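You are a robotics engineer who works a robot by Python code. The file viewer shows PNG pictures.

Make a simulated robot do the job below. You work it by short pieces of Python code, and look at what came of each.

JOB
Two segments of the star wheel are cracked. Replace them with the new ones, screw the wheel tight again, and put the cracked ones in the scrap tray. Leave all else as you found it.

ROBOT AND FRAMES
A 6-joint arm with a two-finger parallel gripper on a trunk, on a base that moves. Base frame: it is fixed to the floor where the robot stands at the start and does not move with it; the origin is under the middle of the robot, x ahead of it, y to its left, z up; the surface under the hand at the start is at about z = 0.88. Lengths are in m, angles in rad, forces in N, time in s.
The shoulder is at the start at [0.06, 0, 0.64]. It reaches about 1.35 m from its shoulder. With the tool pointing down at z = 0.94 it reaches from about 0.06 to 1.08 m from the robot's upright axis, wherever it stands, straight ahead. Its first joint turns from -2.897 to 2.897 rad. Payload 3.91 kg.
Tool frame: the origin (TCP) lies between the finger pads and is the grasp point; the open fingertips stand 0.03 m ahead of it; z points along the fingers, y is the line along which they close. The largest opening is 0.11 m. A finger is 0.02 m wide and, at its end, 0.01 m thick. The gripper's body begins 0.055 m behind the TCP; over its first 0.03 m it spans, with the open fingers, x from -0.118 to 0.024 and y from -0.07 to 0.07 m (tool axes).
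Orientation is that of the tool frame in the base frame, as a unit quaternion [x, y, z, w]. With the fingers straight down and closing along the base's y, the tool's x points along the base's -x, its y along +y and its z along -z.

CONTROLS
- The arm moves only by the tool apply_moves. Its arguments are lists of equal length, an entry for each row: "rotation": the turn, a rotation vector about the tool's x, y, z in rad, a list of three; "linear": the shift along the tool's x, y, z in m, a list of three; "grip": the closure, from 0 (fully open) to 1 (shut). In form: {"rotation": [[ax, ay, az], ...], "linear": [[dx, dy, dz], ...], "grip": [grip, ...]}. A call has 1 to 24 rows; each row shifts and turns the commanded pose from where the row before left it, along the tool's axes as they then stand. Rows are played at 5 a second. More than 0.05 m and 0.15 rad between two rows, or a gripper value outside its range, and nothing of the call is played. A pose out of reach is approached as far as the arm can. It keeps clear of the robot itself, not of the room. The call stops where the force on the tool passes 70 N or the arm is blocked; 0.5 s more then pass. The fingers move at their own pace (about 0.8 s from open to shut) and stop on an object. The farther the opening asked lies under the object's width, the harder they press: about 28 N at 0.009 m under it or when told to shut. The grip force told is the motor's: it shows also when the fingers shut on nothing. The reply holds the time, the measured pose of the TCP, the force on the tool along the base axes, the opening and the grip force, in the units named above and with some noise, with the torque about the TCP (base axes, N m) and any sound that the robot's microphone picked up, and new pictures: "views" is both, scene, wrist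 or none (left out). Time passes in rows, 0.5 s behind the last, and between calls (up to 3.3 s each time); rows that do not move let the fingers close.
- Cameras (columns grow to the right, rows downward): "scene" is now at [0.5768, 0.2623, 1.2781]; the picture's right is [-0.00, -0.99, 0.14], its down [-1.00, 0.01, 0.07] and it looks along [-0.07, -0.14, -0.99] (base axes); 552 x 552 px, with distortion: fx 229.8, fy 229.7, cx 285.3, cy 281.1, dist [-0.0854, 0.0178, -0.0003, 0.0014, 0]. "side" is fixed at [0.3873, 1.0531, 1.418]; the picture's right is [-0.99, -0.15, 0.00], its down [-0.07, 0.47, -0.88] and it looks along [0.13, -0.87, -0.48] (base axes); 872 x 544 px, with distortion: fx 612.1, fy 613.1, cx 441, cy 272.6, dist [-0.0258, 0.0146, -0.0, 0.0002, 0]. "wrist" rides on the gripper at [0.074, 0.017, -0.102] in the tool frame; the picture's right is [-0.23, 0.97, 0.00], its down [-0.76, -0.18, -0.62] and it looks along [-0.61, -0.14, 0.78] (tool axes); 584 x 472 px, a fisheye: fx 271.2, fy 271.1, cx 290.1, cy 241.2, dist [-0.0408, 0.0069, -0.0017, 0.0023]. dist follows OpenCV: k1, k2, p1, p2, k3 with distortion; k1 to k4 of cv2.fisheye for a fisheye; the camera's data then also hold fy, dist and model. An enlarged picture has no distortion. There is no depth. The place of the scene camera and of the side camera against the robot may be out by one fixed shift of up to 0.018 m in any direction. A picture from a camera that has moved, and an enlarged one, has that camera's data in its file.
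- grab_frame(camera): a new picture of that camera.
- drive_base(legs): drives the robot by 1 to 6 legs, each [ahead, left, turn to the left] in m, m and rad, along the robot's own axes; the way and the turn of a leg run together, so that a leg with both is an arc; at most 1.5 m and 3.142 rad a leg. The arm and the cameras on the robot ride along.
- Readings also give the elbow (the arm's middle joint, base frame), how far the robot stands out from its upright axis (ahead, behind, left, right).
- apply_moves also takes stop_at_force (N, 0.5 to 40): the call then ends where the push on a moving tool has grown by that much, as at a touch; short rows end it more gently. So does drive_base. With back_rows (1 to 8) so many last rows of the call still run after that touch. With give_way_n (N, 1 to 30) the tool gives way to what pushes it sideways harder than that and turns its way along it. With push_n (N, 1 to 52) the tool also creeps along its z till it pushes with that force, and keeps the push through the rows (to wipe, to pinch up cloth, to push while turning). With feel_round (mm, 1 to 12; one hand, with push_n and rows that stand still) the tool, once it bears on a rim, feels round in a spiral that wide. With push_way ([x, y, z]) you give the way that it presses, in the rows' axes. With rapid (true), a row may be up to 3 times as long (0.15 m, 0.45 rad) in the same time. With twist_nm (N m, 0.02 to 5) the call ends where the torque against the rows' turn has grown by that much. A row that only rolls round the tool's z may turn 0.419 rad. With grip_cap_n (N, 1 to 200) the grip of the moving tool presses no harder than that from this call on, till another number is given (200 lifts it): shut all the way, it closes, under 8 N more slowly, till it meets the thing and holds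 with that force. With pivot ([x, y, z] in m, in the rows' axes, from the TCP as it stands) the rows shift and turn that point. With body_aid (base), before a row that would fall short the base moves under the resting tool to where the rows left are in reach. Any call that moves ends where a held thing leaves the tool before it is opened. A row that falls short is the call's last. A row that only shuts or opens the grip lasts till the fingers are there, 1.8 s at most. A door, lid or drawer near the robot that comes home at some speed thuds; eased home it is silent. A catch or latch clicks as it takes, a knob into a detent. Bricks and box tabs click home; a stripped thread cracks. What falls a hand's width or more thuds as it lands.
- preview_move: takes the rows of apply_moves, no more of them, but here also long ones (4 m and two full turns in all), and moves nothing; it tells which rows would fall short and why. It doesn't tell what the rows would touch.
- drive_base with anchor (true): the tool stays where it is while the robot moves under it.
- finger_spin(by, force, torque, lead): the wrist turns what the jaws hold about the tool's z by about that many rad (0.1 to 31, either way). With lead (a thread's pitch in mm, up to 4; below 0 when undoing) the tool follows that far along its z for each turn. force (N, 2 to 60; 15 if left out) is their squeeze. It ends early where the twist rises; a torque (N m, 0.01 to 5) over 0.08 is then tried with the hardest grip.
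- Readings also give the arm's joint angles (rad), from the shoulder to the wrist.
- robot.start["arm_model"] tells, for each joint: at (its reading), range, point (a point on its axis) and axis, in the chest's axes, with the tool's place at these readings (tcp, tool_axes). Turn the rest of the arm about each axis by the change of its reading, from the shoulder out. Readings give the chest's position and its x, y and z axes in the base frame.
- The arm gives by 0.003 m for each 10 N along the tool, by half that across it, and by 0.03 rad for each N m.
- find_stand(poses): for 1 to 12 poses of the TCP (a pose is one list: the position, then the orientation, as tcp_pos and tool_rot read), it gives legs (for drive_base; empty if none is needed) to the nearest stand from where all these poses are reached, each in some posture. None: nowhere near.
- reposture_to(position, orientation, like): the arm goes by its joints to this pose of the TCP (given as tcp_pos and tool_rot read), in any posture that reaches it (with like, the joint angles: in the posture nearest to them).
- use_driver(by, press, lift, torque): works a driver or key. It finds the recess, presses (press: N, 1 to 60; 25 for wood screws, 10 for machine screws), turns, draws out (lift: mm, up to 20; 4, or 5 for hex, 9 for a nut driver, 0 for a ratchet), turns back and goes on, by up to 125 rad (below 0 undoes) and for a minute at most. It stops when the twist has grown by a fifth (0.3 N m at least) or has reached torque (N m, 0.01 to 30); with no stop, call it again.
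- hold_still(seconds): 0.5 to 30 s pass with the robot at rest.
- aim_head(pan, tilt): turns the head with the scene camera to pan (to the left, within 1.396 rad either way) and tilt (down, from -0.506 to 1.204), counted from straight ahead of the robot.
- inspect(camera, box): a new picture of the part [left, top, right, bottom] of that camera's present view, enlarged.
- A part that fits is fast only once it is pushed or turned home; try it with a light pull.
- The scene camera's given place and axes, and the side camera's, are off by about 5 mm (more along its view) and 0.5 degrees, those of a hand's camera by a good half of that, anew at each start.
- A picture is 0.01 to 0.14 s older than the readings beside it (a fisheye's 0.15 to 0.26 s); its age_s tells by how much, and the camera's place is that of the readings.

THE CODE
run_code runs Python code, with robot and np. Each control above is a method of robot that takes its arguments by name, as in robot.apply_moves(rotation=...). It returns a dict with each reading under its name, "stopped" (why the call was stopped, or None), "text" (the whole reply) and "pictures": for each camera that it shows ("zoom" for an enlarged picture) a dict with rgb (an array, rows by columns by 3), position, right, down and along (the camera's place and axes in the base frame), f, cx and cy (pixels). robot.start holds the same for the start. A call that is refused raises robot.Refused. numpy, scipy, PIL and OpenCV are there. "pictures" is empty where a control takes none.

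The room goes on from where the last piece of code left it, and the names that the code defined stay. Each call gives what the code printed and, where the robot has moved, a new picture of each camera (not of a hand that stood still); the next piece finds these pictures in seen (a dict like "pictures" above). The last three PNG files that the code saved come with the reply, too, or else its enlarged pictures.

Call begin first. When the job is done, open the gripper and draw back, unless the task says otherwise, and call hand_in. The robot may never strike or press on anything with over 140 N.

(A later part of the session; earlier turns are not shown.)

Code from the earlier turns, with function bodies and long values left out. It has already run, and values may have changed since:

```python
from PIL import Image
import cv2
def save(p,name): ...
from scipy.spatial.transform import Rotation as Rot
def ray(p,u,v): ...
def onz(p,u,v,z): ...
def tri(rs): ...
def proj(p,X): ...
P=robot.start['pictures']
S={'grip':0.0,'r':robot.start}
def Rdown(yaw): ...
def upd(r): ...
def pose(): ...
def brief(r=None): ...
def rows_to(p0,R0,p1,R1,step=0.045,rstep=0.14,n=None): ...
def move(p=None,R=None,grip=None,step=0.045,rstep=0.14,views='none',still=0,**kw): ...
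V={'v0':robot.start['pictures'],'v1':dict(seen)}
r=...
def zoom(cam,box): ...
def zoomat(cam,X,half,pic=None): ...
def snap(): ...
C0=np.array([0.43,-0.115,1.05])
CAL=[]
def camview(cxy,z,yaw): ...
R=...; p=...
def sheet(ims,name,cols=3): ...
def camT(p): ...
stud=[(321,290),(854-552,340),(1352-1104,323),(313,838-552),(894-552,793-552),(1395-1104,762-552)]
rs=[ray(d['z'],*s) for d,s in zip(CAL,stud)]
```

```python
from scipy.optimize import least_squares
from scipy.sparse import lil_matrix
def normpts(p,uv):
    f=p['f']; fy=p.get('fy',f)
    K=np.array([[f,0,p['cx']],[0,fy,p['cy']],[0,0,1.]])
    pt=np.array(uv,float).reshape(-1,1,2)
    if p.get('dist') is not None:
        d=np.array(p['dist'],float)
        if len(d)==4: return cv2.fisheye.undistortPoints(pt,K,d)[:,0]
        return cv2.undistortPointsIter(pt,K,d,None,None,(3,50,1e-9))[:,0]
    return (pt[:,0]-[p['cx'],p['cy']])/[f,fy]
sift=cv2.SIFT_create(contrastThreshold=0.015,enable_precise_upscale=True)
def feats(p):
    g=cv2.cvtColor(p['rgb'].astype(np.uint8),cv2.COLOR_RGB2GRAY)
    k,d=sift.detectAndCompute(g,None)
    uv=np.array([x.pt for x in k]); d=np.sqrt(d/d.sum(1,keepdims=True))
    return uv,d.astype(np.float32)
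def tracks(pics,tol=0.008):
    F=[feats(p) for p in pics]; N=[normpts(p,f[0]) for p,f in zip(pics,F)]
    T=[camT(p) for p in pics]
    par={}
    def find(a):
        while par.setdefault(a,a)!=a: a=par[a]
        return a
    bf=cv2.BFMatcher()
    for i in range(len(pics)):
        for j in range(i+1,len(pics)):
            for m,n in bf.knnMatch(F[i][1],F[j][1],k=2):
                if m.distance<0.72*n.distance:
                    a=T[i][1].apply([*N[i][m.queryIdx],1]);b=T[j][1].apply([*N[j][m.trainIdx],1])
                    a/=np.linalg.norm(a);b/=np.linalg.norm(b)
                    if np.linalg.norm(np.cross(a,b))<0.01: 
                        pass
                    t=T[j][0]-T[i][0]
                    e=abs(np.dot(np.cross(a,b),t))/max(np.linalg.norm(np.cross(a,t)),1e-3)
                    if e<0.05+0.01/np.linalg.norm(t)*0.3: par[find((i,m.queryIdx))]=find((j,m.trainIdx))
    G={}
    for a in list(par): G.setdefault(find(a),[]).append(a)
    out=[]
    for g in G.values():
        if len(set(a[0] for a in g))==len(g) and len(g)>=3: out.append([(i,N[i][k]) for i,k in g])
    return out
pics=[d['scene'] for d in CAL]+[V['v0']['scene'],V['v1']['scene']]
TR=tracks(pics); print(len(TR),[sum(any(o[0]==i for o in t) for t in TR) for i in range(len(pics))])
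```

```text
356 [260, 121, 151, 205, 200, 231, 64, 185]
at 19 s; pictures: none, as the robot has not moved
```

```python
def BA(TR,prior,X0,sp=0.0007,sr=0.0015,sig=0.25/230,verbose=True):
    # prior: list of (p,R) of tool; X0: (t,R) camera in tool
    n=len(prior)
    cams=[(p+R.apply(X0[0]),R*X0[1]) for p,R in prior]
    pts=[];keep=[]
    for t in TR:
        rs=[(cams[i][0],cams[i][1].apply([*u,1])/np.linalg.norm([*u,1])) for i,u in t]
        x,e=tri(rs)
        dep=[cams[i][1].inv().apply(x-cams[i][0])[2] for i,u in t]
        if min(dep)>0.08 and max(dep)<2.5 and max(np.array(e)/dep)<0.03: pts.append(x);keep.append(t)
    for it in range(3):
        ci=np.array([i for t in keep for i,u in t]); pi=np.array([k for k,t in enumerate(keep) for o in t]); U=np.array([u for t in keep for i,u in t])
        PP=np.array([p for p,R in prior]); RR=Rot.concatenate([R for p,R in prior])
        if it==0: x=np.concatenate([np.zeros(6+6*n),np.ravel(pts)])
        def cam(x):
            D=x[6:6+6*n].reshape(n,6)
            Rt=Rot.from_rotvec(D[:,3:])*RR; pt=PP+D[:,:3]
            return pt+Rt.apply(X0[0]+x[:3]),Rt*(X0[1]*Rot.from_rotvec(x[3:6])),D
        def f(x):
            pc,Rc,D=cam(x); Xw=x[6+6*n:].reshape(-1,3)
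            C=np.einsum('nji,nj->ni',Rc.as_matrix()[ci],Xw[pi]-pc[ci])
            return np.concatenate([((C[:,:2]/C[:,2:]-U)/sig/(1+(U**2).sum(1,keepdims=True))**0.25).ravel(),(D/[sp,sp,sp,sr,sr,sr]).ravel(),x[:3]/0.008,x[3:6]/0.012])
        m=len(ci)
        # Gauss-Newton with numeric jacobian (structured) and Cauchy weights
        import scipy.sparse as sps, scipy.sparse.linalg as spl
        for g in range(12):
            r0=f(x); cols=[]
            for k in range(6+6*n):
                y=x.copy();y[k]+=1e-6;cols.append((f(y)-r0)/1e-6)
            Jc=sps.csr_matrix(np.stack(cols,1))
            ri=[];cj=[];vv=[]
            for k in range(3):
                y=x.copy();y[6+6*n+k::3]+=1e-6;dd=((f(y)-r0)/1e-6)[:2*m]
                ri+=list(range(2*m));cj+=list(np.repeat(pi,2)*3+k);vv+=list(dd)
            Jp=sps.csr_matrix((vv,(ri,cj)),shape=(len(r0),len(x)-6-6*n))
            J=sps.hstack([Jc,Jp]).tocsr()
            e=np.linalg.norm(r0[:2*m].reshape(-1,2),axis=1)
            w=np.ones(len(r0)); w[:2*m]=np.repeat(1/(1+(e/(2 if g>2 or it else 10))**2),2)
            H=(J.T@sps.diags(w)@J).tocsc(); H=H+sps.diags(H.diagonal()*1e-7+1e-3)
            x=x-spl.spsolve(H,J.T@(w*r0))
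        e=np.linalg.norm(f(x)[:2*m].reshape(-1,2),axis=1)
        if it<2:
            ok=[k for k in range(len(keep)) if e[pi==k].max()<(8,4)[it]]
            x=np.concatenate([x[:6+6*n],x[6+6*n:].reshape(-1,3)[ok].ravel()]); keep=[keep[k] for k in ok]
    pc,Rc,D=cam(x)
    if verbose:
        print('pts',len(keep),'med err px',np.median(e)*sig*230,'dX mm',x[:3]*1000,'deg',np.degrees(x[3:6]))
        print(np.round(D*1000,2)); print('rms',np.sqrt((D**2).mean(0))*1000)
    return (X0[0]+x[:3],X0[1]*Rot.from_rotvec(x[3:6])),pc,Rc,x[6+6*n:].reshape(-1,3)
XS0=(np.array([-0.102,-0.0164,-0.0184]),Rot.from_rotvec([0.0593,0.1678,-1.5625]))
rd=[(np.array(d['r']['tcp_pos']),Rot.from_quat(d['r']['tool_rot'])) for d in CAL]+[(np.array(robot.start['tcp_pos']),Rot.from_quat(robot.start['tool_rot'])),(np.array([0.4474,-0.0499,1.2585]),Rot.from_quat([0.001,1,-0.001,0]))]
def toolfrom(p,X):
    pc,Rc=camT(p); R=Rc*X[1].inv(); return pc-R.apply(X[0]),R
Mw=np.stack([[-0.23,0.97,0.00],[-0.76,-0.18,-0.62],[-0.61,-0.14,0.78]],1)
Rw=Rot.concatenate([r[1].inv()*camT(d['wrist'])[1] for r,d in zip(rd,CAL)]).mean()
XW0=(np.array([0.074,0.017,-0.102]),Rw)
wp=[d['wrist'] for d in CAL]+[V['v0']['wrist'],V['v1']['wrist']]
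print('tcp reading'); A1=BA(TR,rd,XS0)
print('scene data'); A2=BA(TR,[toolfrom(p,XS0) for p in pics],XS0)
print('wrist data'); A3=BA(TR,[toolfrom(p,XW0) for p in wp],XS0)
```

```text
tcp reading
pts 251 med err px 0.13905232746735657 dX mm [ 2.1266 -1.6952 -0.1798] deg [-0.1657  0.1373  0.2753]
[[-0.22 -0.45  0.89  1.14 -0.53  1.48]
 [-0.02 -0.13 -0.62 -1.34  0.07  0.78]
 [ 0.13  0.01 -0.38 -0.72  0.68 -0.06]
 [-0.92  0.53  0.54 -1.9   0.69 -1.43]
 [-0.01  0.62 -0.26  0.42 -0.56 -0.97]
 [-0.18 -0.44  0.8   0.88  1.87 -3.15]
 [-0.21 -0.25 -0.65  1.   -1.93  1.73]
 [ 1.43  0.11 -0.33  1.24 -0.63  1.54]]
rms [0.6162 0.3801 0.5969 1.1565 1.07   1.622 ]
scene data
pts 252 med err px 0.13915088361773909 dX mm [ 2.5582 -1.9619  0.1404] deg [-0.1455  0.214   0.1806]
[[-0.1  -0.08  0.2   0.07 -0.03  0.32]
 [ 0.26  0.53 -0.17 -0.19  0.02  0.39]
 [-0.14 -0.22 -0.13  0.14 -0.06 -0.25]
 [-0.18 -0.19  0.43 -0.16 -0.13  0.14]
 [ 0.1   0.03 -0.12  0.03  0.18 -0.47]
 [ 0.02  0.14  0.08  0.07 -0.02 -1.1 ]
 [-0.12 -0.18 -0.25  0.16 -0.12  0.45]
 [ 0.16 -0.02 -0.05  0.16  0.08  0.47]]
rms [0.1502 0.2295 0.2107 0.1343 0.0969 0.5225]
wrist data
pts 251 med err px 0.13980525557404816 dX mm [ 2.8484 -1.9889 -0.7314] deg [-0.1498  0.2135  0.1841]
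[[ 0.12 -0.15  0.26 -0.55 -1.16  0.88]
 [ 0.38  0.39 -1.02  0.89  0.94  2.45]
 [-0.63  0.17  0.39 -0.51  0.11  0.07]
 [ 0.18 -0.21  0.79 -0.69 -0.36 -0.71]
 [ 0.42  0.2  -0.59 -0.01  0.2  -0.17]
 [ 0.15  0.52  0.35  1.05  0.57 -3.31]
 [-0.28 -0.19 -0.41  0.15 -0.68  0.84]
 [-0.32 -0.74  0.23  0.41  0.38 -0.13]]
rms [0.3473 0.3754 0.5672 0.625  0.6462 1.5416]
at 19 s; pictures: none, as the robot has not moved
```

```python
A2=BA(TR,[toolfrom(p,XS0) for p in pics],XS0,sp=0.0001,sr=0.0001)
XS=A2[0]
def fix(p,X=None):
    # corrected copy of a scene picture (full or zoom with same axes)
    X=X or XS
    pt,Rt=toolfrom(p,XS0); q=dict(p); M=(Rt*X[1]).as_matrix()
    q['position']=pt+Rt.apply(X[0]); q['right'],q['down'],q['along']=M[:,0],M[:,1],M[:,2]; return q
for d in CAL: print(d['z']['along'],d['scene']['along'],d['z']['position']-d['scene']['position'])
rs=[ray(fix(d['z']),*s) for d,s in zip(CAL,stud)]
print(tri(rs))
def ortho(p,c,z,half,res=0.0004):
    n=int(2*half/res); g=(np.arange(n)-n/2+0.5)*res
    # picture up = +x, right = -y
    X=np.stack([np.repeat(c[0]-g,n),np.tile(c[1]-g,n),np.full(n*n,z)],1)
    uv=projf(p,X).astype(np.float32).reshape(n,n,2)
    return cv2.remap(p['rgb'].astype(np.uint8),uv[...,0],uv[...,1],cv2.INTER_CUBIC)
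def projf(p,X):
    X=np.atleast_2d(X).astype(float)-np.array(p['position'])
    C=np.stack([X@np.array(p['right']),X@np.array(p['down']),X@np.array(p['along'])],1)
    f=p['f']; fy=p.get('fy',f)
    if p.get('dist') is not None and len(p['dist'])==4:
        k=p['dist']; r=np.hypot(C[:,0],C[:,1])+1e-12; th=np.arctan2(r,C[:,2]); td=th*(1+k[0]*th**2+k[1]*th**4+k[2]*th**6+k[3]*th**8)
        x=C[:,0]/r*td;y=C[:,1]/r*td
    else:
        x=C[:,0]/C[:,2];y=C[:,1]/C[:,2]
        if p.get('dist') is not None:
            k1,k2,p1,p2,k3=p['dist']; r2=x*x+y*y; s=1+k1*r2+k2*r2**2+k3*r2**3
            x,y=x*s+2*p1*x*y+p2*(r2+2*x*x),y*s+p1*(r2+2*y*y)+2*p2*x*y
    return np.stack([x*f+p['cx'],y*fy+p['cy']],1)
c=tri(rs)[0]
# height of the yellow top face: best agreement of the seams/edges across views
for z in np.arange(1.005,1.035,0.003):
    o=np.stack([ortho(fix(p),c,z,0.14,0.001).astype(float) for p in pics[:6]])
    m=((o[...,0]+o[...,1])/2-o[...,2])>45
    print(round(z,3),m.std(0).sum())
sheet([ortho(fix(p),c,1.017,0.15,0.00055) for p in pics[:6]],'a.png')
```

```text
pts 248 med err px 0.14931249363649865 dX mm [ 2.6014 -1.8378  3.73  ] deg [-0.1467  0.2298  0.137 ]
[[ 0.04 -0.01  0.05 -0.01 -0.01  0.17]
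 [ 0.05  0.12  0.02  0.   -0.01  0.07]
 [-0.02 -0.06 -0.09 -0.01  0.1  -0.07]
 [-0.01 -0.01  0.09 -0.07 -0.02  0.11]
 [-0.02 -0.02 -0.01 -0.01  0.03 -0.13]
 [ 0.01  0.03  0.01  0.09 -0.01 -0.31]
 [-0.   -0.01 -0.04  0.01 -0.07  0.06]
 [-0.05 -0.03 -0.02 -0.01 -0.01  0.11]]
rms [0.0287 0.051  0.0525 0.0411 0.0443 0.1502]
[-0.0683 -0.1447 -0.9871] [-0.0683 -0.1447 -0.9871] [0. 0. 0.]
[ 0.0372 -0.1484 -0.9882] [ 0.0372 -0.1484 -0.9882] [0. 0. 0.]
[ 0.1459 -0.0781 -0.9862] [ 0.1459 -0.0781 -0.9862] [0. 0. 0.]
[-0.0697 -0.1455 -0.9869] [-0.0697 -0.1455 -0.9869] [0. 0. 0.]
[-0.1553 -0.0545 -0.9864] [-0.1553 -0.0545 -0.9864] [0. 0. 0.]
[-0.1422  0.0728 -0.9872] [-0.1422  0.0728 -0.9872] [0. 0. 0.]
(array([ 0.4251, -0.1264,  1.0606]), [np.float64(0.0001617976013229305), np.float64(0.00029031007520542566), np.float64(0.00043752990689221115), np.float64(0.00023974511231010875), np.float64(0.000365106090030384), np.float64(0.0005688523469303996)])
1.005 2800.9168613235884
1.008 2255.883482104363
1.011 1780.7102667565098
1.014 1657.5843177725856
1.017 1918.6600744232471
1.02 2474.2462661938966
1.023 3092.5295901975696
1.026 3692.684029235727
1.029 4255.853998030688
1.032 4780.343231617386
1.035 5262.78695169736
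at 19 s; pictures: a.png
```

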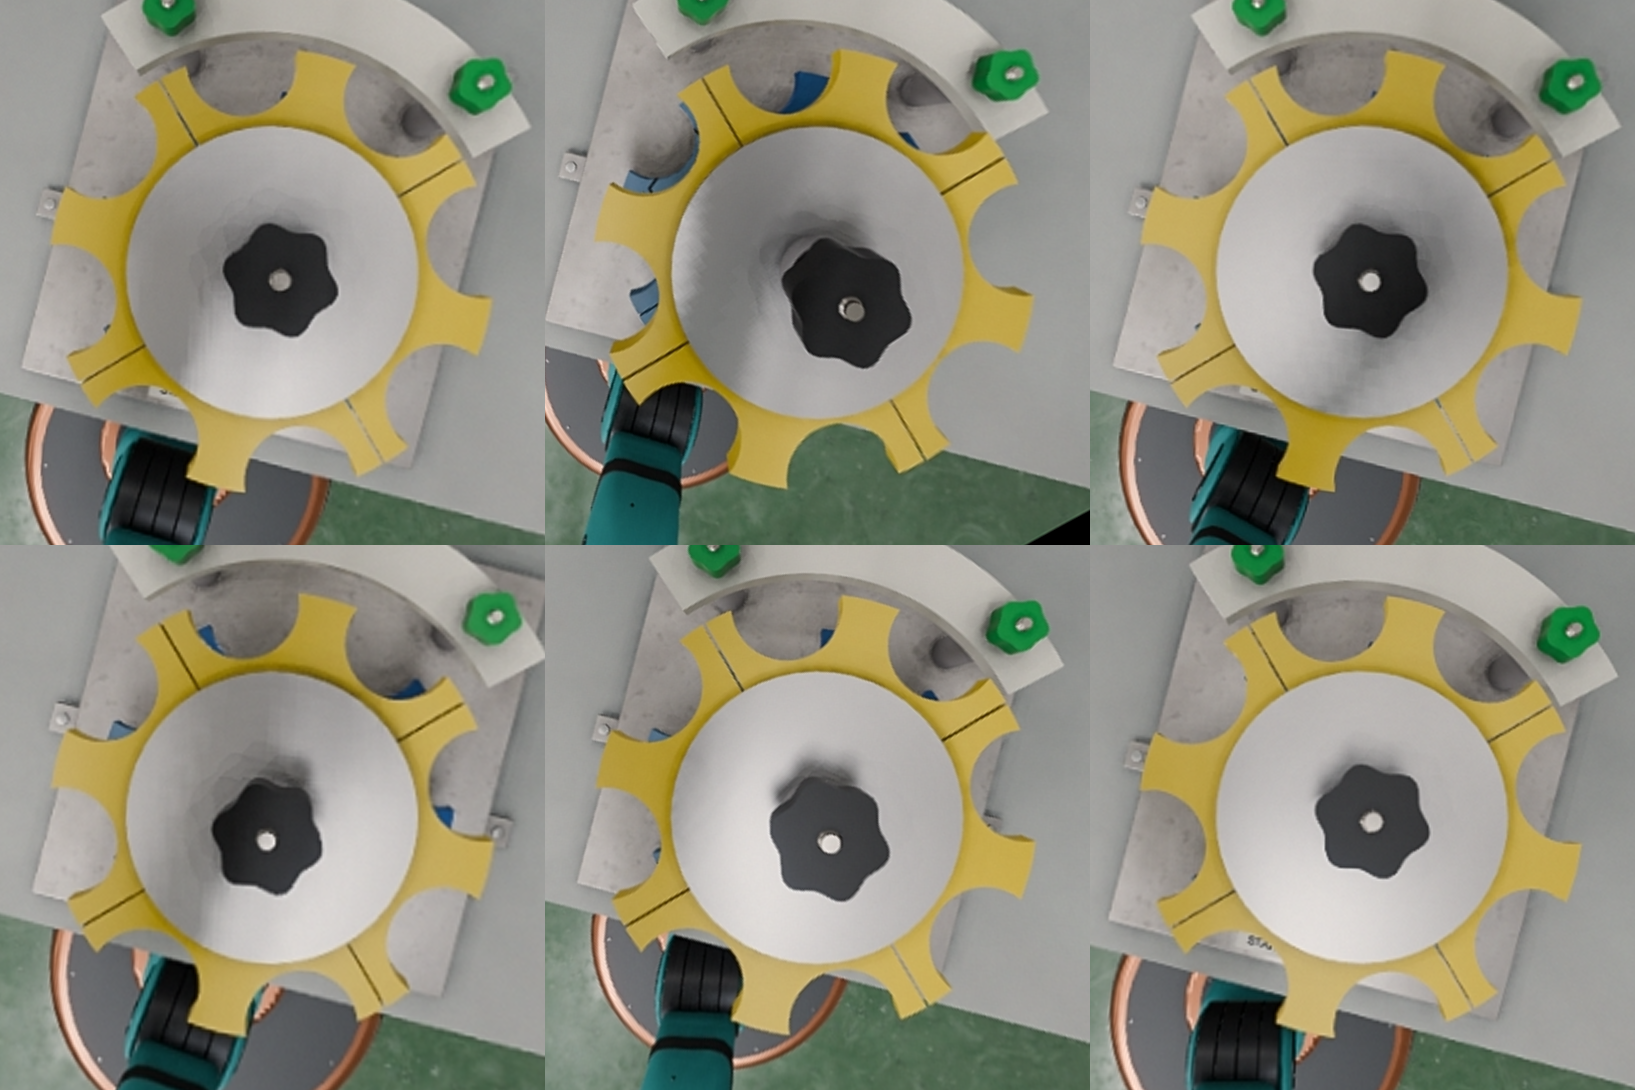

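```python
def tpose(pic=None):
    pic=pic or robot.grab_frame(camera='scene')['pictures']['scene']
    return toolfrom(pic,XS0)
def camat(c,R): return np.array(c)-R.apply(XS0[0]),R
views=[camat((0.46,0.10,1.17),Rot.from_euler('x',-0.35)*Rdown(0)),
       camat((0.62,-0.17,1.22),Rot.from_euler('y',0.35)*Rdown(0)),
       camat((0.43,-0.38,1.17),Rot.from_euler('x',0.55)*Rdown(0)),
       camat((0.27,-0.20,1.20),Rot.from_euler('y',-0.35)*Rdown(-1.2))]
for p,R in views:
    move([*pose()[0][:2],1.26]); move([p[0],p[1],1.26],R); move(p,R)
    d=snap(); d['cmd']=(p,R); d['z']=zoomat('scene',[0.425,-0.126,0.98],130,d['scene']); CAL.append(d); brief()
sheet([d['z']['rgb'] for d in CAL[6:]],'a.png',2)
pics=[d['scene'] for d in CAL]+[V['v0']['scene'],V['v1']['scene']]
TR=tracks(pics); print(len(TR),[sum(any(o[0]==i for o in t) for t in TR) for i in range(len(pics))])
A2=BA(TR,[toolfrom(p,XS0) for p in pics],XS0,sp=0.0001,sr=0.0001)
```

```text
t 24.2 pos [0.3553 0.1084 1.1472] rpy [-20.04  -0.15  -0.21] F [-0.4, -0.1, 0.4] T [-0.03, 0.02, 0.01] w 0.1101 gf 0.0 stop None
t 27.9 pos [ 0.4382 -0.0205  1.227 ] rpy [-10.18   8.34  -0.74] F [0.3, -0.2, -0.8] T [-0.03, 0.01, -0.05] w 0.1101 gf 0.2 stop None
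t 31.5 pos [ 0.3756 -0.2161  1.2113] rpy [13.67  2.42  0.06] F [0.1, 0.6, 0.6] T [-0.05, 0.0, -0.04] w 0.1101 gf 0.1 stop None
t 36.6 pos [ 0.2581 -0.0979  1.1733] rpy [ 18.95  -7.19 -70.1 ] F [0.1, 0.4, 0.0] T [-0.02, -0.01, -0.01] w 0.1101 gf 0.0 stop None
424 [274, 133, 156, 211, 219, 257, 70, 120, 115, 28, 70, 203]
pts 282 med err px 0.14834012947720018 dX mm [ 2.6657 -1.9015 -1.4471] deg [-0.1387  0.2306  0.0947]
[[ 0.02  0.01  0.02 -0.04  0.01  0.15]
 [-0.    0.07  0.04 -0.   -0.01  0.05]
 [-0.03 -0.07 -0.1  -0.02  0.08 -0.06]
 [ 0.04  0.    0.12 -0.07 -0.03  0.12]
 [-0.02 -0.03 -0.02  0.02 -0.01 -0.14]
 [-0.04  0.04 -0.04  0.09  0.03 -0.37]
 [ 0.02  0.04  0.01 -0.01  0.04  0.03]
 [ 0.02 -0.05  0.05 -0.06  0.04  0.08]
 [ 0.06  0.01  0.06  0.01 -0.04  0.01]
 [ 0.01  0.01 -0.03 -0.   -0.03 -0.02]
 [-0.05  0.01 -0.04  0.06 -0.02  0.04]
 [-0.03 -0.03 -0.06  0.04 -0.06  0.1 ]]
rms [0.033  0.0372 0.058  0.0453 0.0389 0.1341]
at 37 s; pictures: scene, wrist, side, a.png
```

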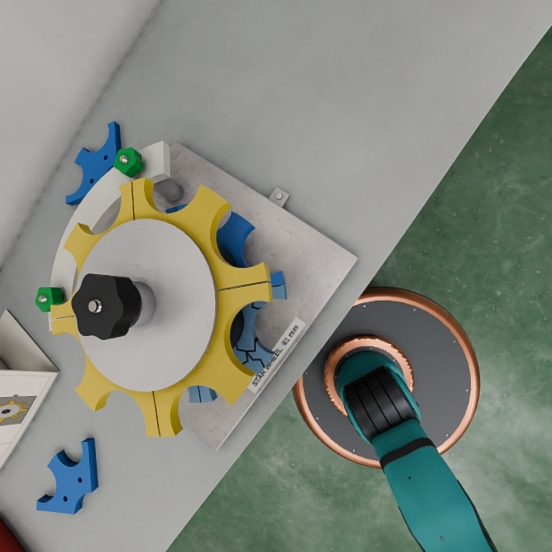

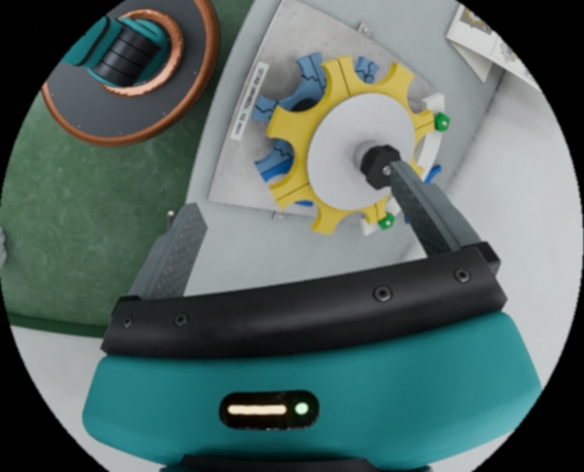

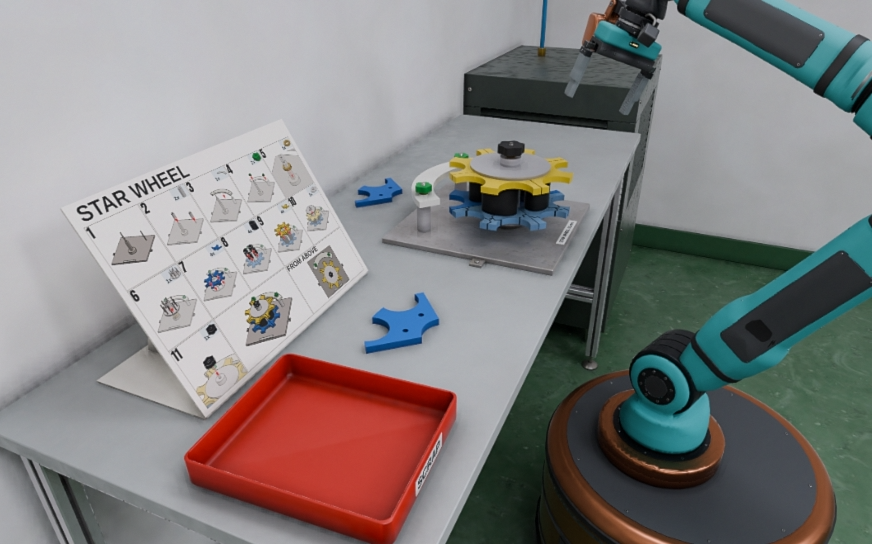

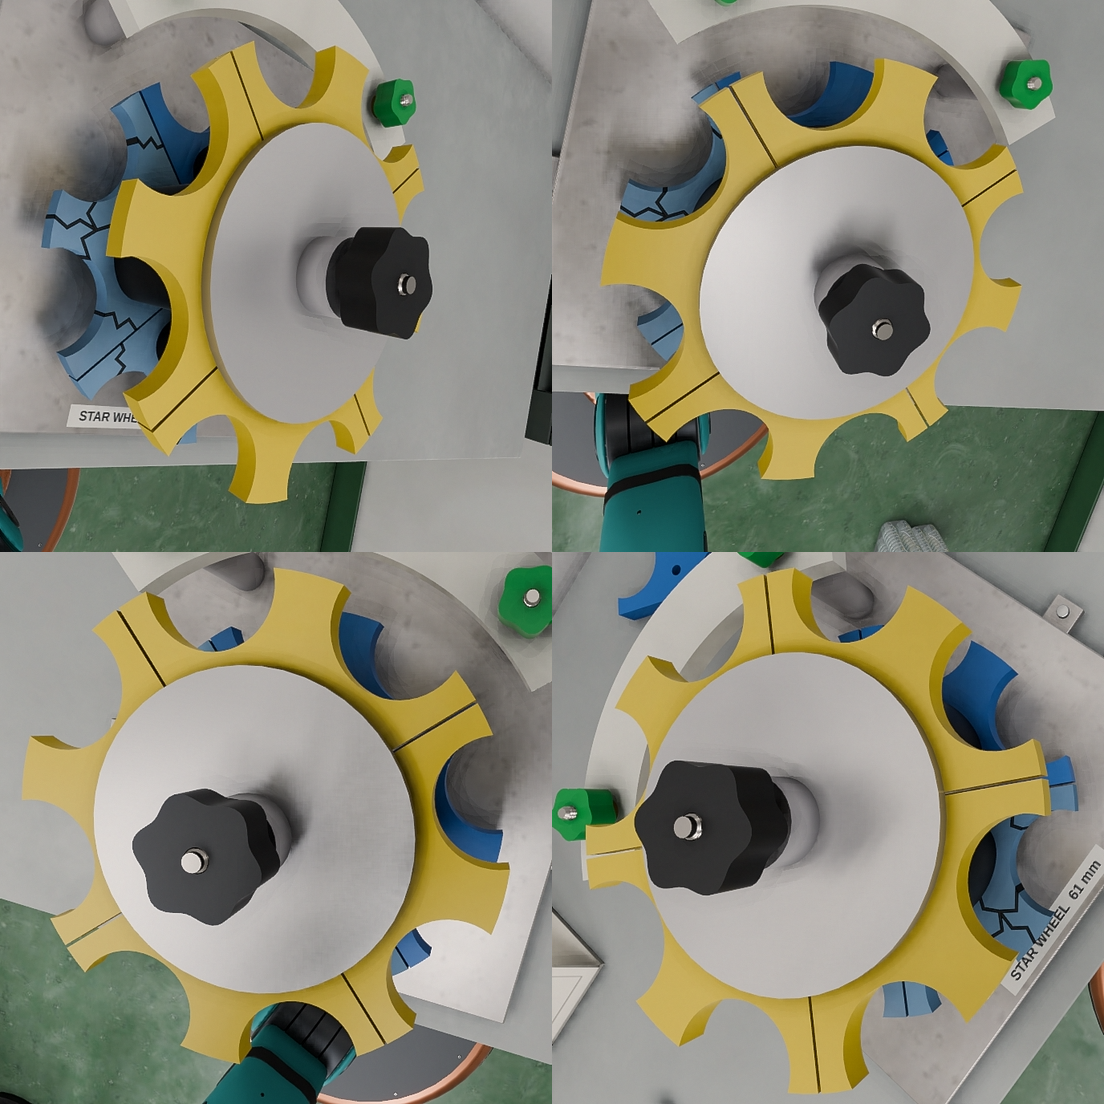

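```python
XS=A2[0]
rs=[ray(fix(d['z']),*s) for d,s in zip(CAL,stud)]
rs+=[ray(fix(d['z']),*s) for d,s in zip(CAL[6:],[(409,284),(883-552,330),(193,862-552),(685-552,828-552)])]
c,e=tri(rs); print(c,np.array(e)*1000)
WC=c.copy()
# mean relation between TCP readings and camera-derived pose
dd=[];dr=[]
for d in CAL:
    pt,Rt=toolfrom(d['scene'],XS0); dd.append(Rt.inv().apply(np.array(d['r']['tcp_pos'])-pt)); dr.append((Rt.inv()*Rot.from_quat(d['r']['tool_rot'])).as_rotvec())
print(np.mean(dd,0),np.std(dd,0),np.mean(dr,0),np.std(dr,0))
o1=ortho(fix(V['v0']['scene']),(0.55,0.0),0.885,0.7,0.001); o2=ortho(fix(V['v1']['scene']),(0.55,0.0),0.885,0.7,0.001)
o=o1.copy(); o[:,560:]=o2[:,560:]; o=np.ascontiguousarray(o[250:1100])
for x in np.arange(0.2,1.0,0.1):
    v=int((0.55-x)/0.001+700-250); cv2.line(o,(0,v),(1400,v),(255,255,0),1); cv2.putText(o,'%.1f'%x,(2,v-2),0,0.5,(0,0,0),1)
for y in np.arange(-0.6,0.7,0.1):
    u=int(-y/0.001+700); cv2.line(o,(u,0),(u,850),(255,255,0),1); cv2.putText(o,'%.1f'%y,(u+2,14),0,0.5,(0,0,0),1)
Image.fromarray(o).save('a.png')
zs=zoom('side',[440,130,580,240]); save(zs,'b.png')
```

```text
[ 0.425  -0.1265  1.0652] [0.188  0.6024 0.5763 0.2291 0.4201 0.5835 0.5047 0.2822 0.3964 0.9286]
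[ 0.0002 -0.0004  0.0001] [0.0007 0.0006 0.0005] [ 0.0003 -0.0008  0.0002] [0.0012 0.0012 0.0014]
at 37 s; pictures: a.png, b.png
```

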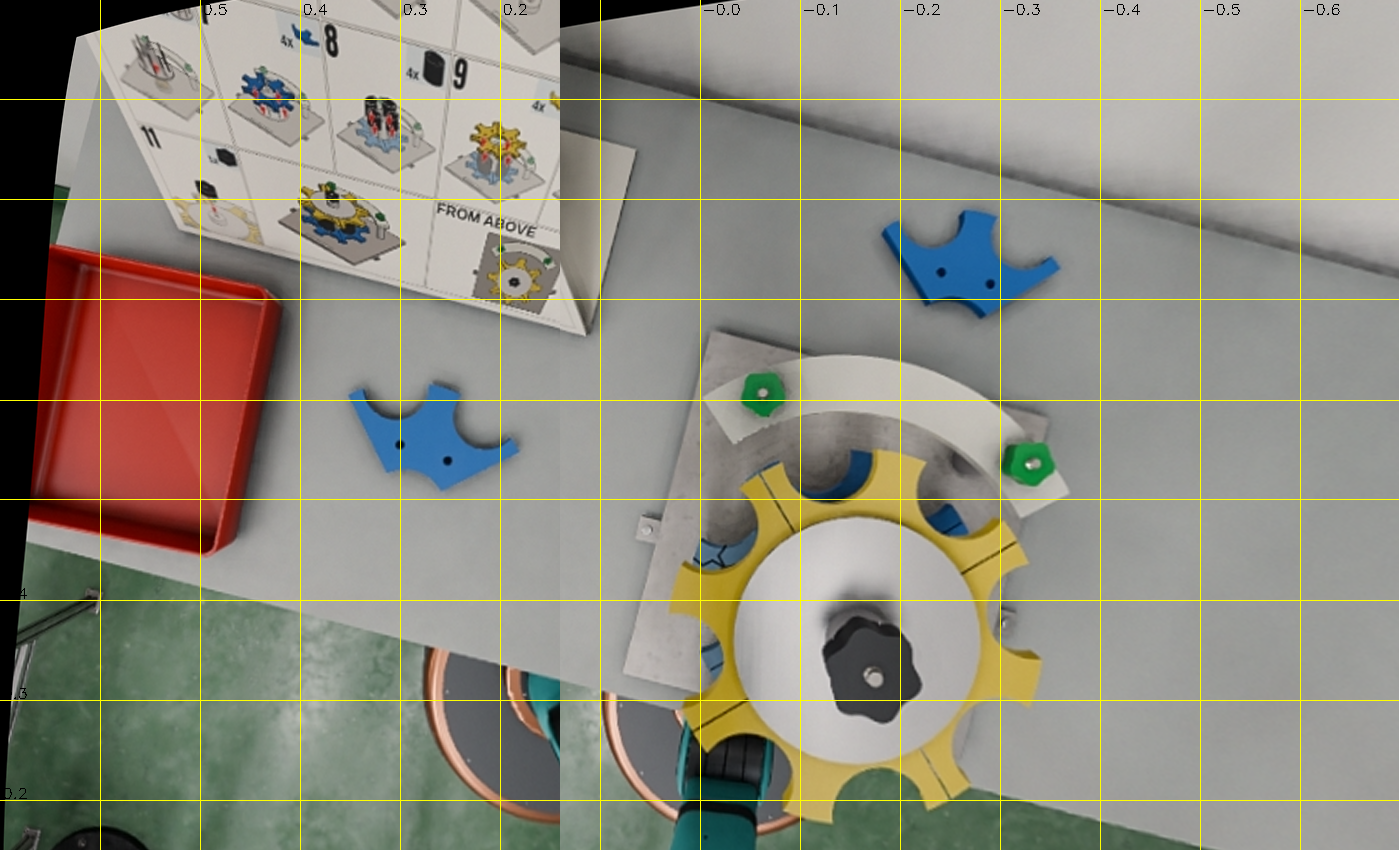

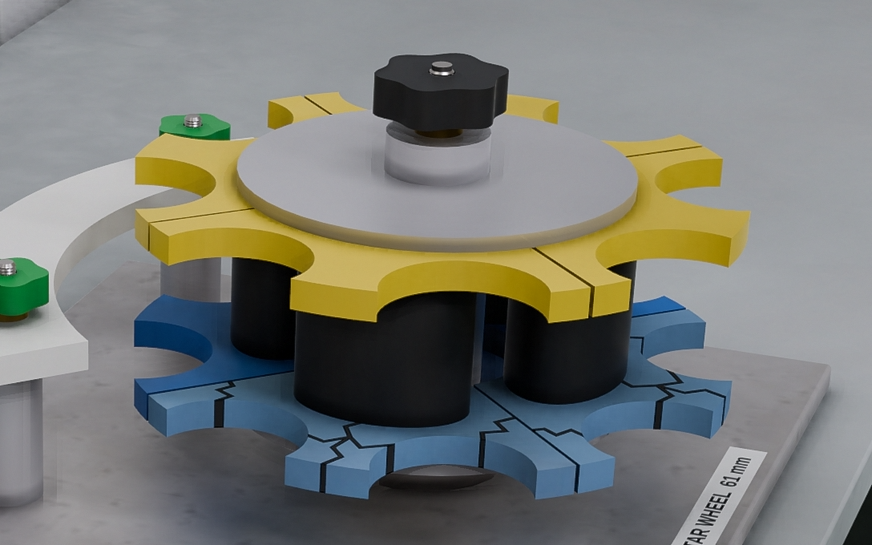

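```python
o,w=ray(zs,442,65); sh=(np.eye(3)-np.outer(w,w))@(WC-o); print('side shift',sh)
def fixside(p):
    q=dict(p); q['position']=np.array(p['position'])+sh; return q
zf=fixside(zs)
def hz(p,u,v,xy):
    o,w=ray(p,u,v); n=np.array([w[0],w[1],0]); t=np.dot(np.array([*xy,0])-o,n)/np.dot(w,n); X=o+t*w
    return X[2],np.linalg.norm(X[:2]-xy)
for n,u,v in [('knobtop',374,72),('knobtop',509,70),('knobbot',374,109),('bosstop',386,133),('bosstop',491,133),('bossbot',386,167),('disc',237,172),('disc',638,175)]: print(n,hz(zf,u,v,WC[:2]))
def pol(r,a): return WC[:2]+r*np.array([np.cos(np.radians(a)),np.sin(np.radians(a))])
for n,u,v in [('ytop',335,286),('ybot',335,317),('btop',328,463),('bbot',328,494)]: print(n,hz(zf,u,v,pol(0.122,75)))
# knob outline
oo=ortho(fix(CAL[5]['z']),WC,1.061,0.035,0.0001)
m=(oo.astype(float).mean(2)<95).astype(np.uint8)
cn=max(cv2.findContours(m,cv2.RETR_EXTERNAL,cv2.CHAIN_APPROX_NONE)[0],key=len)[:,0].astype(float)
xy=np.stack([-(cn[:,1]-349.5),-(cn[:,0]-349.5)],1)*0.1
a=np.arctan2(xy[:,1],xy[:,0]); r=np.hypot(*xy.T)
A=np.stack([np.ones_like(a),np.cos(a),np.sin(a),np.cos(6*a),np.sin(6*a)],1); k=np.linalg.lstsq(A,r,rcond=None)[0]
print(k,'lobe at',np.degrees(np.arctan2(k[4],k[3]))/6,r.max(),r.min())
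Image.fromarray(oo).save('a.png')
for n,a,b in [('h1',(228,277),(16,263)),('h2',(256,286),(48,272))]:
    print(n,tri([ray(fix(V['v0']['scene']),*a),ray(fix(V['v1']['scene']),*b)]))
```

```text
side shift [-0.0006  0.0011 -0.0038]
knobtop (np.float64(1.0616102769403162), np.float64(0.02664703667264507))
knobtop (np.float64(1.0642656935085573), np.float64(0.02637021746251144))
knobbot (np.float64(1.0465357991541022), np.float64(0.025983424868377694))
bosstop (np.float64(1.036780652568218), np.float64(0.020764303238903548))
bosstop (np.float64(1.0383427211237917), np.float64(0.0209242696134839))
bossbot (np.float64(1.0226672562047636), np.float64(0.020116532553388834))
disc (np.float64(1.0199333896283636), np.float64(0.07997960076705175))
disc (np.float64(1.024927592741571), np.float64(0.08000435491178548))
ytop (np.float64(1.0148071019037401), np.float64(0.0005230154740265137))
ybot (np.float64(1.0025898485644307), np.float64(0.0009865163630963158))
btop (np.float64(0.9432115810989093), np.float64(0.0005698692380843395))
bbot (np.float64(0.9302395955804572), np.float64(0.0010478005471858563))
[25.0477  0.0461  0.6811 -0.0989  1.9436] lobe at 15.485700293845897 27.734905804779654 22.20731861346615
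h1 (array([0.5544, 0.2976, 0.8966]), [np.float64(0.00045047480753219776), np.float64(0.00045047480753243065)])
h2 (array([0.5394, 0.252 , 0.8949]), [np.float64(0.00013096740033932943), np.float64(0.00013096740033912533)])
at 37 s; pictures: a.png
```

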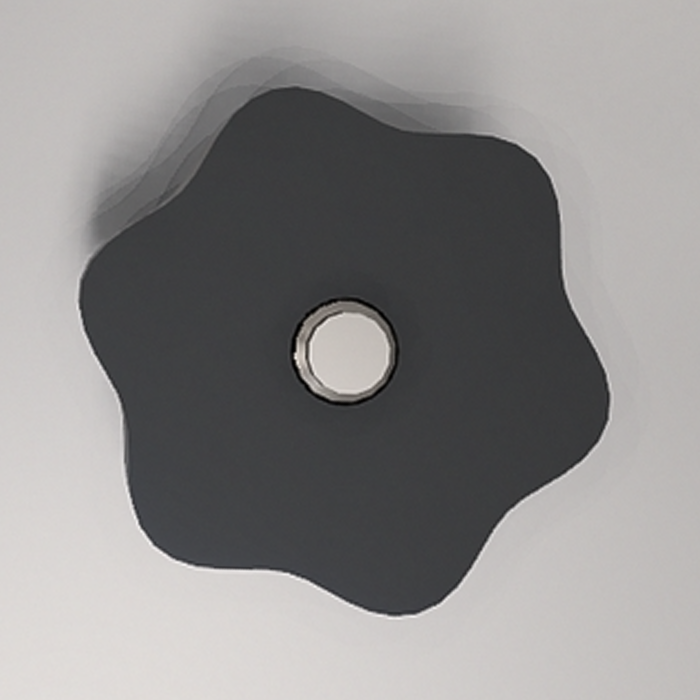

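```python
# tool frame: shift so it agrees on average with the TCP readings
OFF=(np.array([0.0002,-0.0003,0.0001]),Rot.from_rotvec([0.0003,-0.0008,0.0002]))
def tp(pic=None):
    p,R=tpose(pic); return p+R.apply(OFF[0]),R*OFF[1]
def ypr(R): return (R*Rot.from_quat([0,1,0,0]).inv()).as_euler('xyz',degrees=True)
def show(tag=''):
    p,R=tp(); r=S['r']
    print(tag,'p',np.round(p,4),'rpy',np.round(ypr(R),2),'F',r['ft_force'],'T',r['torque'],'w',r['grip_width'],'gf',r['grip_force'],r['stopped'] or '', [l for l in r['text'].split('\n') if any(s in l.lower() for s in ('sound','heard','short','click','thud','slip','left'))] or '')
    return p,R
def send(rot,lin,**kw):
    for i in range(0,len(rot),24):
        a,b=rot[i:i+24],lin[i:i+24]
        r=upd(robot.apply_moves(rotation=a,linear=b,grip=[S['grip']]*len(a),**kw))
        if r['stopped'] or 'short' in r['text']: break
    return r
def rows_yaw(p0,R0,p1,R1,step,rstep,dyaw=None):
    # rotation taken the long way if dyaw is given
    if dyaw is None: return rows_to(p0,R0,p1,R1,step,rstep)
    n=int(max(1,np.ceil(np.linalg.norm(p1-p0)/step),np.ceil(abs(dyaw)/rstep)))
    res=((Rot.from_euler('z',dyaw)*R0).inv()*R1).as_rotvec()
    rot=[];lin=[];R=R0
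    for i in range(1,n+1):
        Rn=Rot.from_euler('z',dyaw*i/n)*R0*Rot.from_rotvec(res*i/n)
        rot.append((R.inv()*Rn).as_rotvec().tolist()); lin.append(R.inv().apply((p1-p0)/n).tolist()); R=Rn
    return rot,lin
def curyaw():
    j=S['r']['joint angles']; y=np.radians(ypr(pose()[1])[2]); y0=-j[0]-j[6]
    return y+2*np.pi*np.round((y0-y)/(2*np.pi))
def go(p,yaw=None,R=None,step=0.04,rstep=0.14,fine=0,tol=0.0003,**kw):
    # yaw in degrees (unwrapped)
    p0,R0=tp(); p=np.array(p,float)
    if R is None and yaw is None: yaw=np.degrees(curyaw())
    if R is None: R=Rdown(np.radians(yaw)); dy=np.radians(yaw)-curyaw()
    else: dy=None
    r=send(*rows_yaw(p0,R0,p,R,step,rstep,dy),**kw)
    if r['stopped']: show('STOPPED'); return r
    p0,R0=tp()
    if np.linalg.norm(p0-p)>0.006: print(r['text']); raise RuntimeError('fell short %s %s'%(p0,p))
    for i in range(fine):
        e=np.linalg.norm(p0-p); er=np.linalg.norm((R0.inv()*R).as_rotvec())
        if e<tol and er<0.0015: break
        r=send(*rows_to(p0,R0,p,R),**kw); p0,R0=tp()
        if r['stopped']: break
    return r
def grip(g,n=1,**kw):
    S['grip']=g; return send([[0,0,0]]*n,[[0,0,0]]*n,**kw)
def width(w,n=1,**kw): return grip(float(np.clip(1-w/0.11,0,1)),n,**kw)
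go([0.36,-0.11,1.18],yaw=-30); show()
tgt=[WC[0],WC[1],1.13]
go(tgt,yaw=15.5); show()
for i in range(4):
    go(tgt,yaw=15.5); show()
width(0.075); show()
```

```text
Traceback (most recent call last):
  File "code15", line 49, in <module>
    go([0.36,-0.11,1.18],yaw=-30); show()
    ~~^^^^^^^^^^^^^^^^^^^^^^^^^^^
  File "code15", line 36, in go
    r=send(*rows_yaw(p0,R0,p,R,step,rstep,dy),**kw)
  File "code15", line 14, in send
    r=upd(robot.apply_moves(rotation=a,linear=b,grip=[S['grip']]*len(a),**kw))
          ~~~~~~~~~~~~~~~~~^^^^^^^^^^^^^^^^^^^^^^^^^^^^^^^^^^^^^^^^^^^^^^^^^^
Refused: row 1 steps farther than a row can; nothing moved
at 37 s; pictures: scene, wrist, side
```

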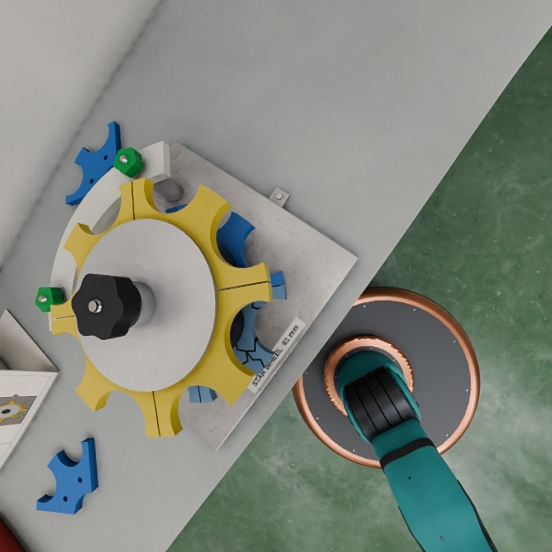

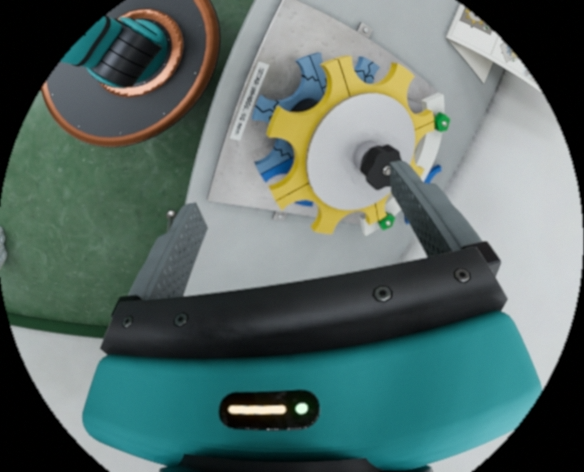

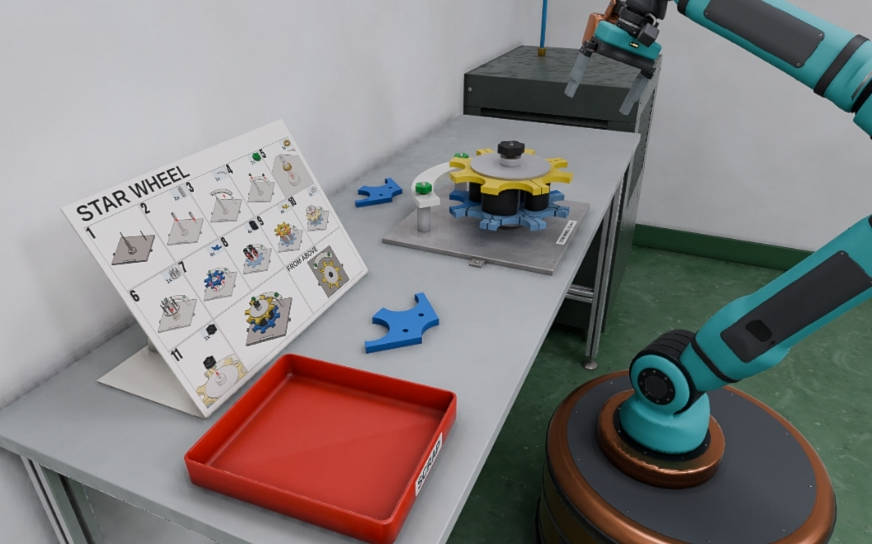

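```python
def rows_yaw(p0,R0,p1,R1,step,rstep,dyaw=None):
    if dyaw is None: return rows_to(p0,R0,p1,R1,step,rstep)
    res=((Rot.from_euler('z',dyaw)*R0).inv()*R1).as_rotvec()
    n=int(max(1,np.ceil(np.linalg.norm(p1-p0)/step),np.ceil((abs(dyaw)+np.linalg.norm(res))/rstep)))
    rot=[];lin=[];R=R0
    for i in range(1,n+1):
        Rn=Rot.from_euler('z',dyaw*i/n)*R0*Rot.from_rotvec(res*i/n)
        rot.append((R.inv()*Rn).as_rotvec().tolist()); lin.append(R.inv().apply((p1-p0)/n).tolist()); R=Rn
    return rot,lin
go([0.36,-0.11,1.18],yaw=-30); show()
tgt=[WC[0],WC[1],1.13]
go(tgt,yaw=15.5); show()
for i in range(4):
    go(tgt,yaw=15.5); show()
width(0.075); show()
```

```text
p [ 0.3626 -0.1111  1.18  ] rpy [ -0.36   0.38 -29.94] F [0.6, -0.1, 0.5] T [-0.01, -0.01, 0.01] w 0.1101 gf 0.2  
 p [ 0.423  -0.1268  1.1319] rpy [-0.07 -0.28 15.64] F [0.2, 0.1, 0.1] T [-0.02, 0.0, 0.0] w 0.1101 gf 0.1  
 p [ 0.425  -0.1267  1.13  ] rpy [-0.05 -0.2  15.22] F [-0.9, 0.7, 0.3] T [0.03, -0.02, 0.0] w 0.1101 gf 0.0  
 p [ 0.4253 -0.1262  1.13  ] rpy [-0.05  0.25 15.62] F [-0.3, -0.4, -0.5] T [-0.02, -0.04, -0.01] w 0.1101 gf 0.2  
 p [ 0.4242 -0.1267  1.1292] rpy [-0.01 -0.07 15.69] F [0.4, 0.9, 1.1] T [0.0, 0.0, -0.01] w 0.1101 gf 0.0  
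 p [ 0.4251 -0.1261  1.1301] rpy [-0.01 -0.06 15.25] F [-0.6, 0.8, 0.0] T [0.03, 0.0, -0.01] w 0.1101 gf 0.0  
 p [ 0.4249 -0.1255  1.1302] rpy [ 0.01 -0.01 15.21] F [-0.5, -0.1, -0.3] T [-0.01, 0.0, 0.03] w 0.0749 gf 0.0
at 44 s; pictures: scene, wrist, side
```

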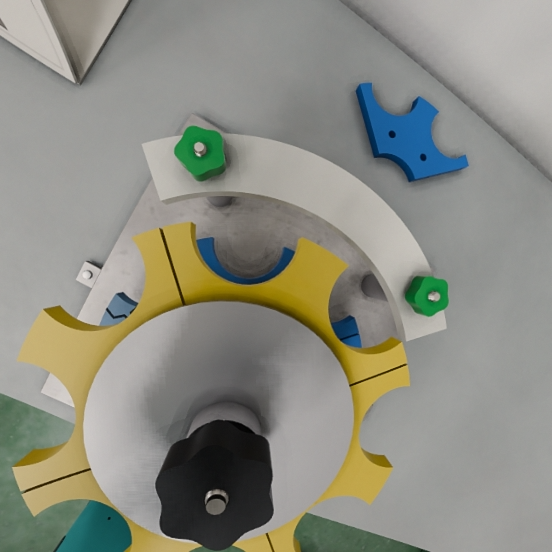

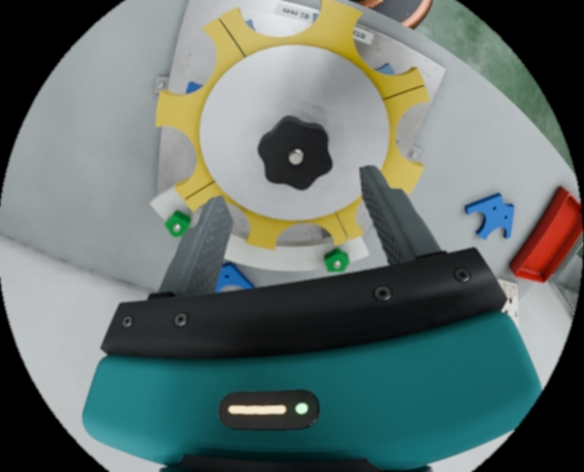

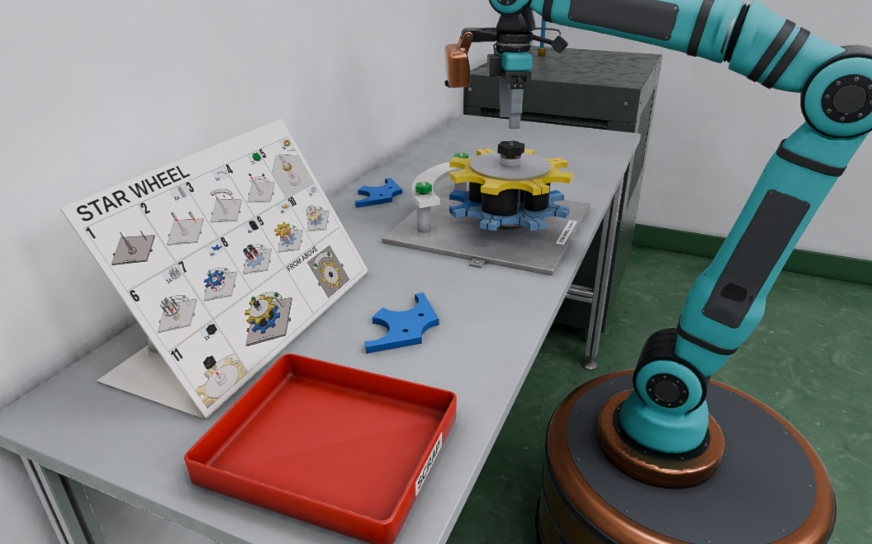

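```python
go([WC[0],WC[1],1.085],yaw=15.5,step=0.02,stop_at_force=8); show()
go([WC[0],WC[1],1.066],yaw=15.5,step=0.01,stop_at_force=8,fine=2,tol=0.0006); show()
width(0.056,2); show()
grip(1.0,4); show()
print(S['r']['text'])
save(zoom('side',[460,90,570,190]),'a.png')
```

```text
p [ 0.4248 -0.1262  1.0853] rpy [ 0.02  0.04 15.73] F [-0.4, 0.3, -0.7] T [-0.01, -0.02, 0.0] w 0.0749 gf 0.1  
 p [ 0.425  -0.1266  1.0657] rpy [ 0.11  0.25 15.72] F [-0.1, -0.3, 0.4] T [0.0, -0.02, -0.02] w 0.0749 gf 0.1  
 p [ 0.4244 -0.1247  1.0655] rpy [ 0.28  0.31 15.74] F [-3.5, 6.4, -0.7] T [0.09, 0.08, -0.01] w 0.0574 gf 3.8  
 p [ 0.4237 -0.1223  1.0655] rpy [ 0.32  0.2  15.41] F [-3.5, 14.0, -0.5] T [0.19, 0.12, 0.02] w 0.0512 gf 28.0  
time: 50.9
tcp_pos: [0.4233, -0.1233, 1.0649]
tool_rot: [-0.135, 0.991, 0.002, -0.002]
ft_force: [-3.5, 14.0, -0.5]
mean force: [-4.15, 13.18, -0.47]
torque: [0.19, 0.12, 0.02]
grip_width: 0.0512
grip_force: 28.0
joint angles: [0.33, -0.353, 0.0, 1.901, 0.003, 1.6, -0.6]
elbow: [-0.0916, 0.0498, 1.2106]
joints allow a turn about the tool's z of: [3.491, -2.269]
robot x, y, heading: [-0.0013, 0.001, -0.004]
stands out: [0.553, 0.305, 0.305, 0.305]
chest position: [0.0601, 0.0013, 0.6399]
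chest axes: [[1.0, 0.0, -0.0009], [0.0, 1.0, -0.0012], [0.0009, 0.0012, 1.0]]
head pan, tilt: [-0.145, 0.07]
at 51 s; pictures: scene, wrist, side, a.png
```

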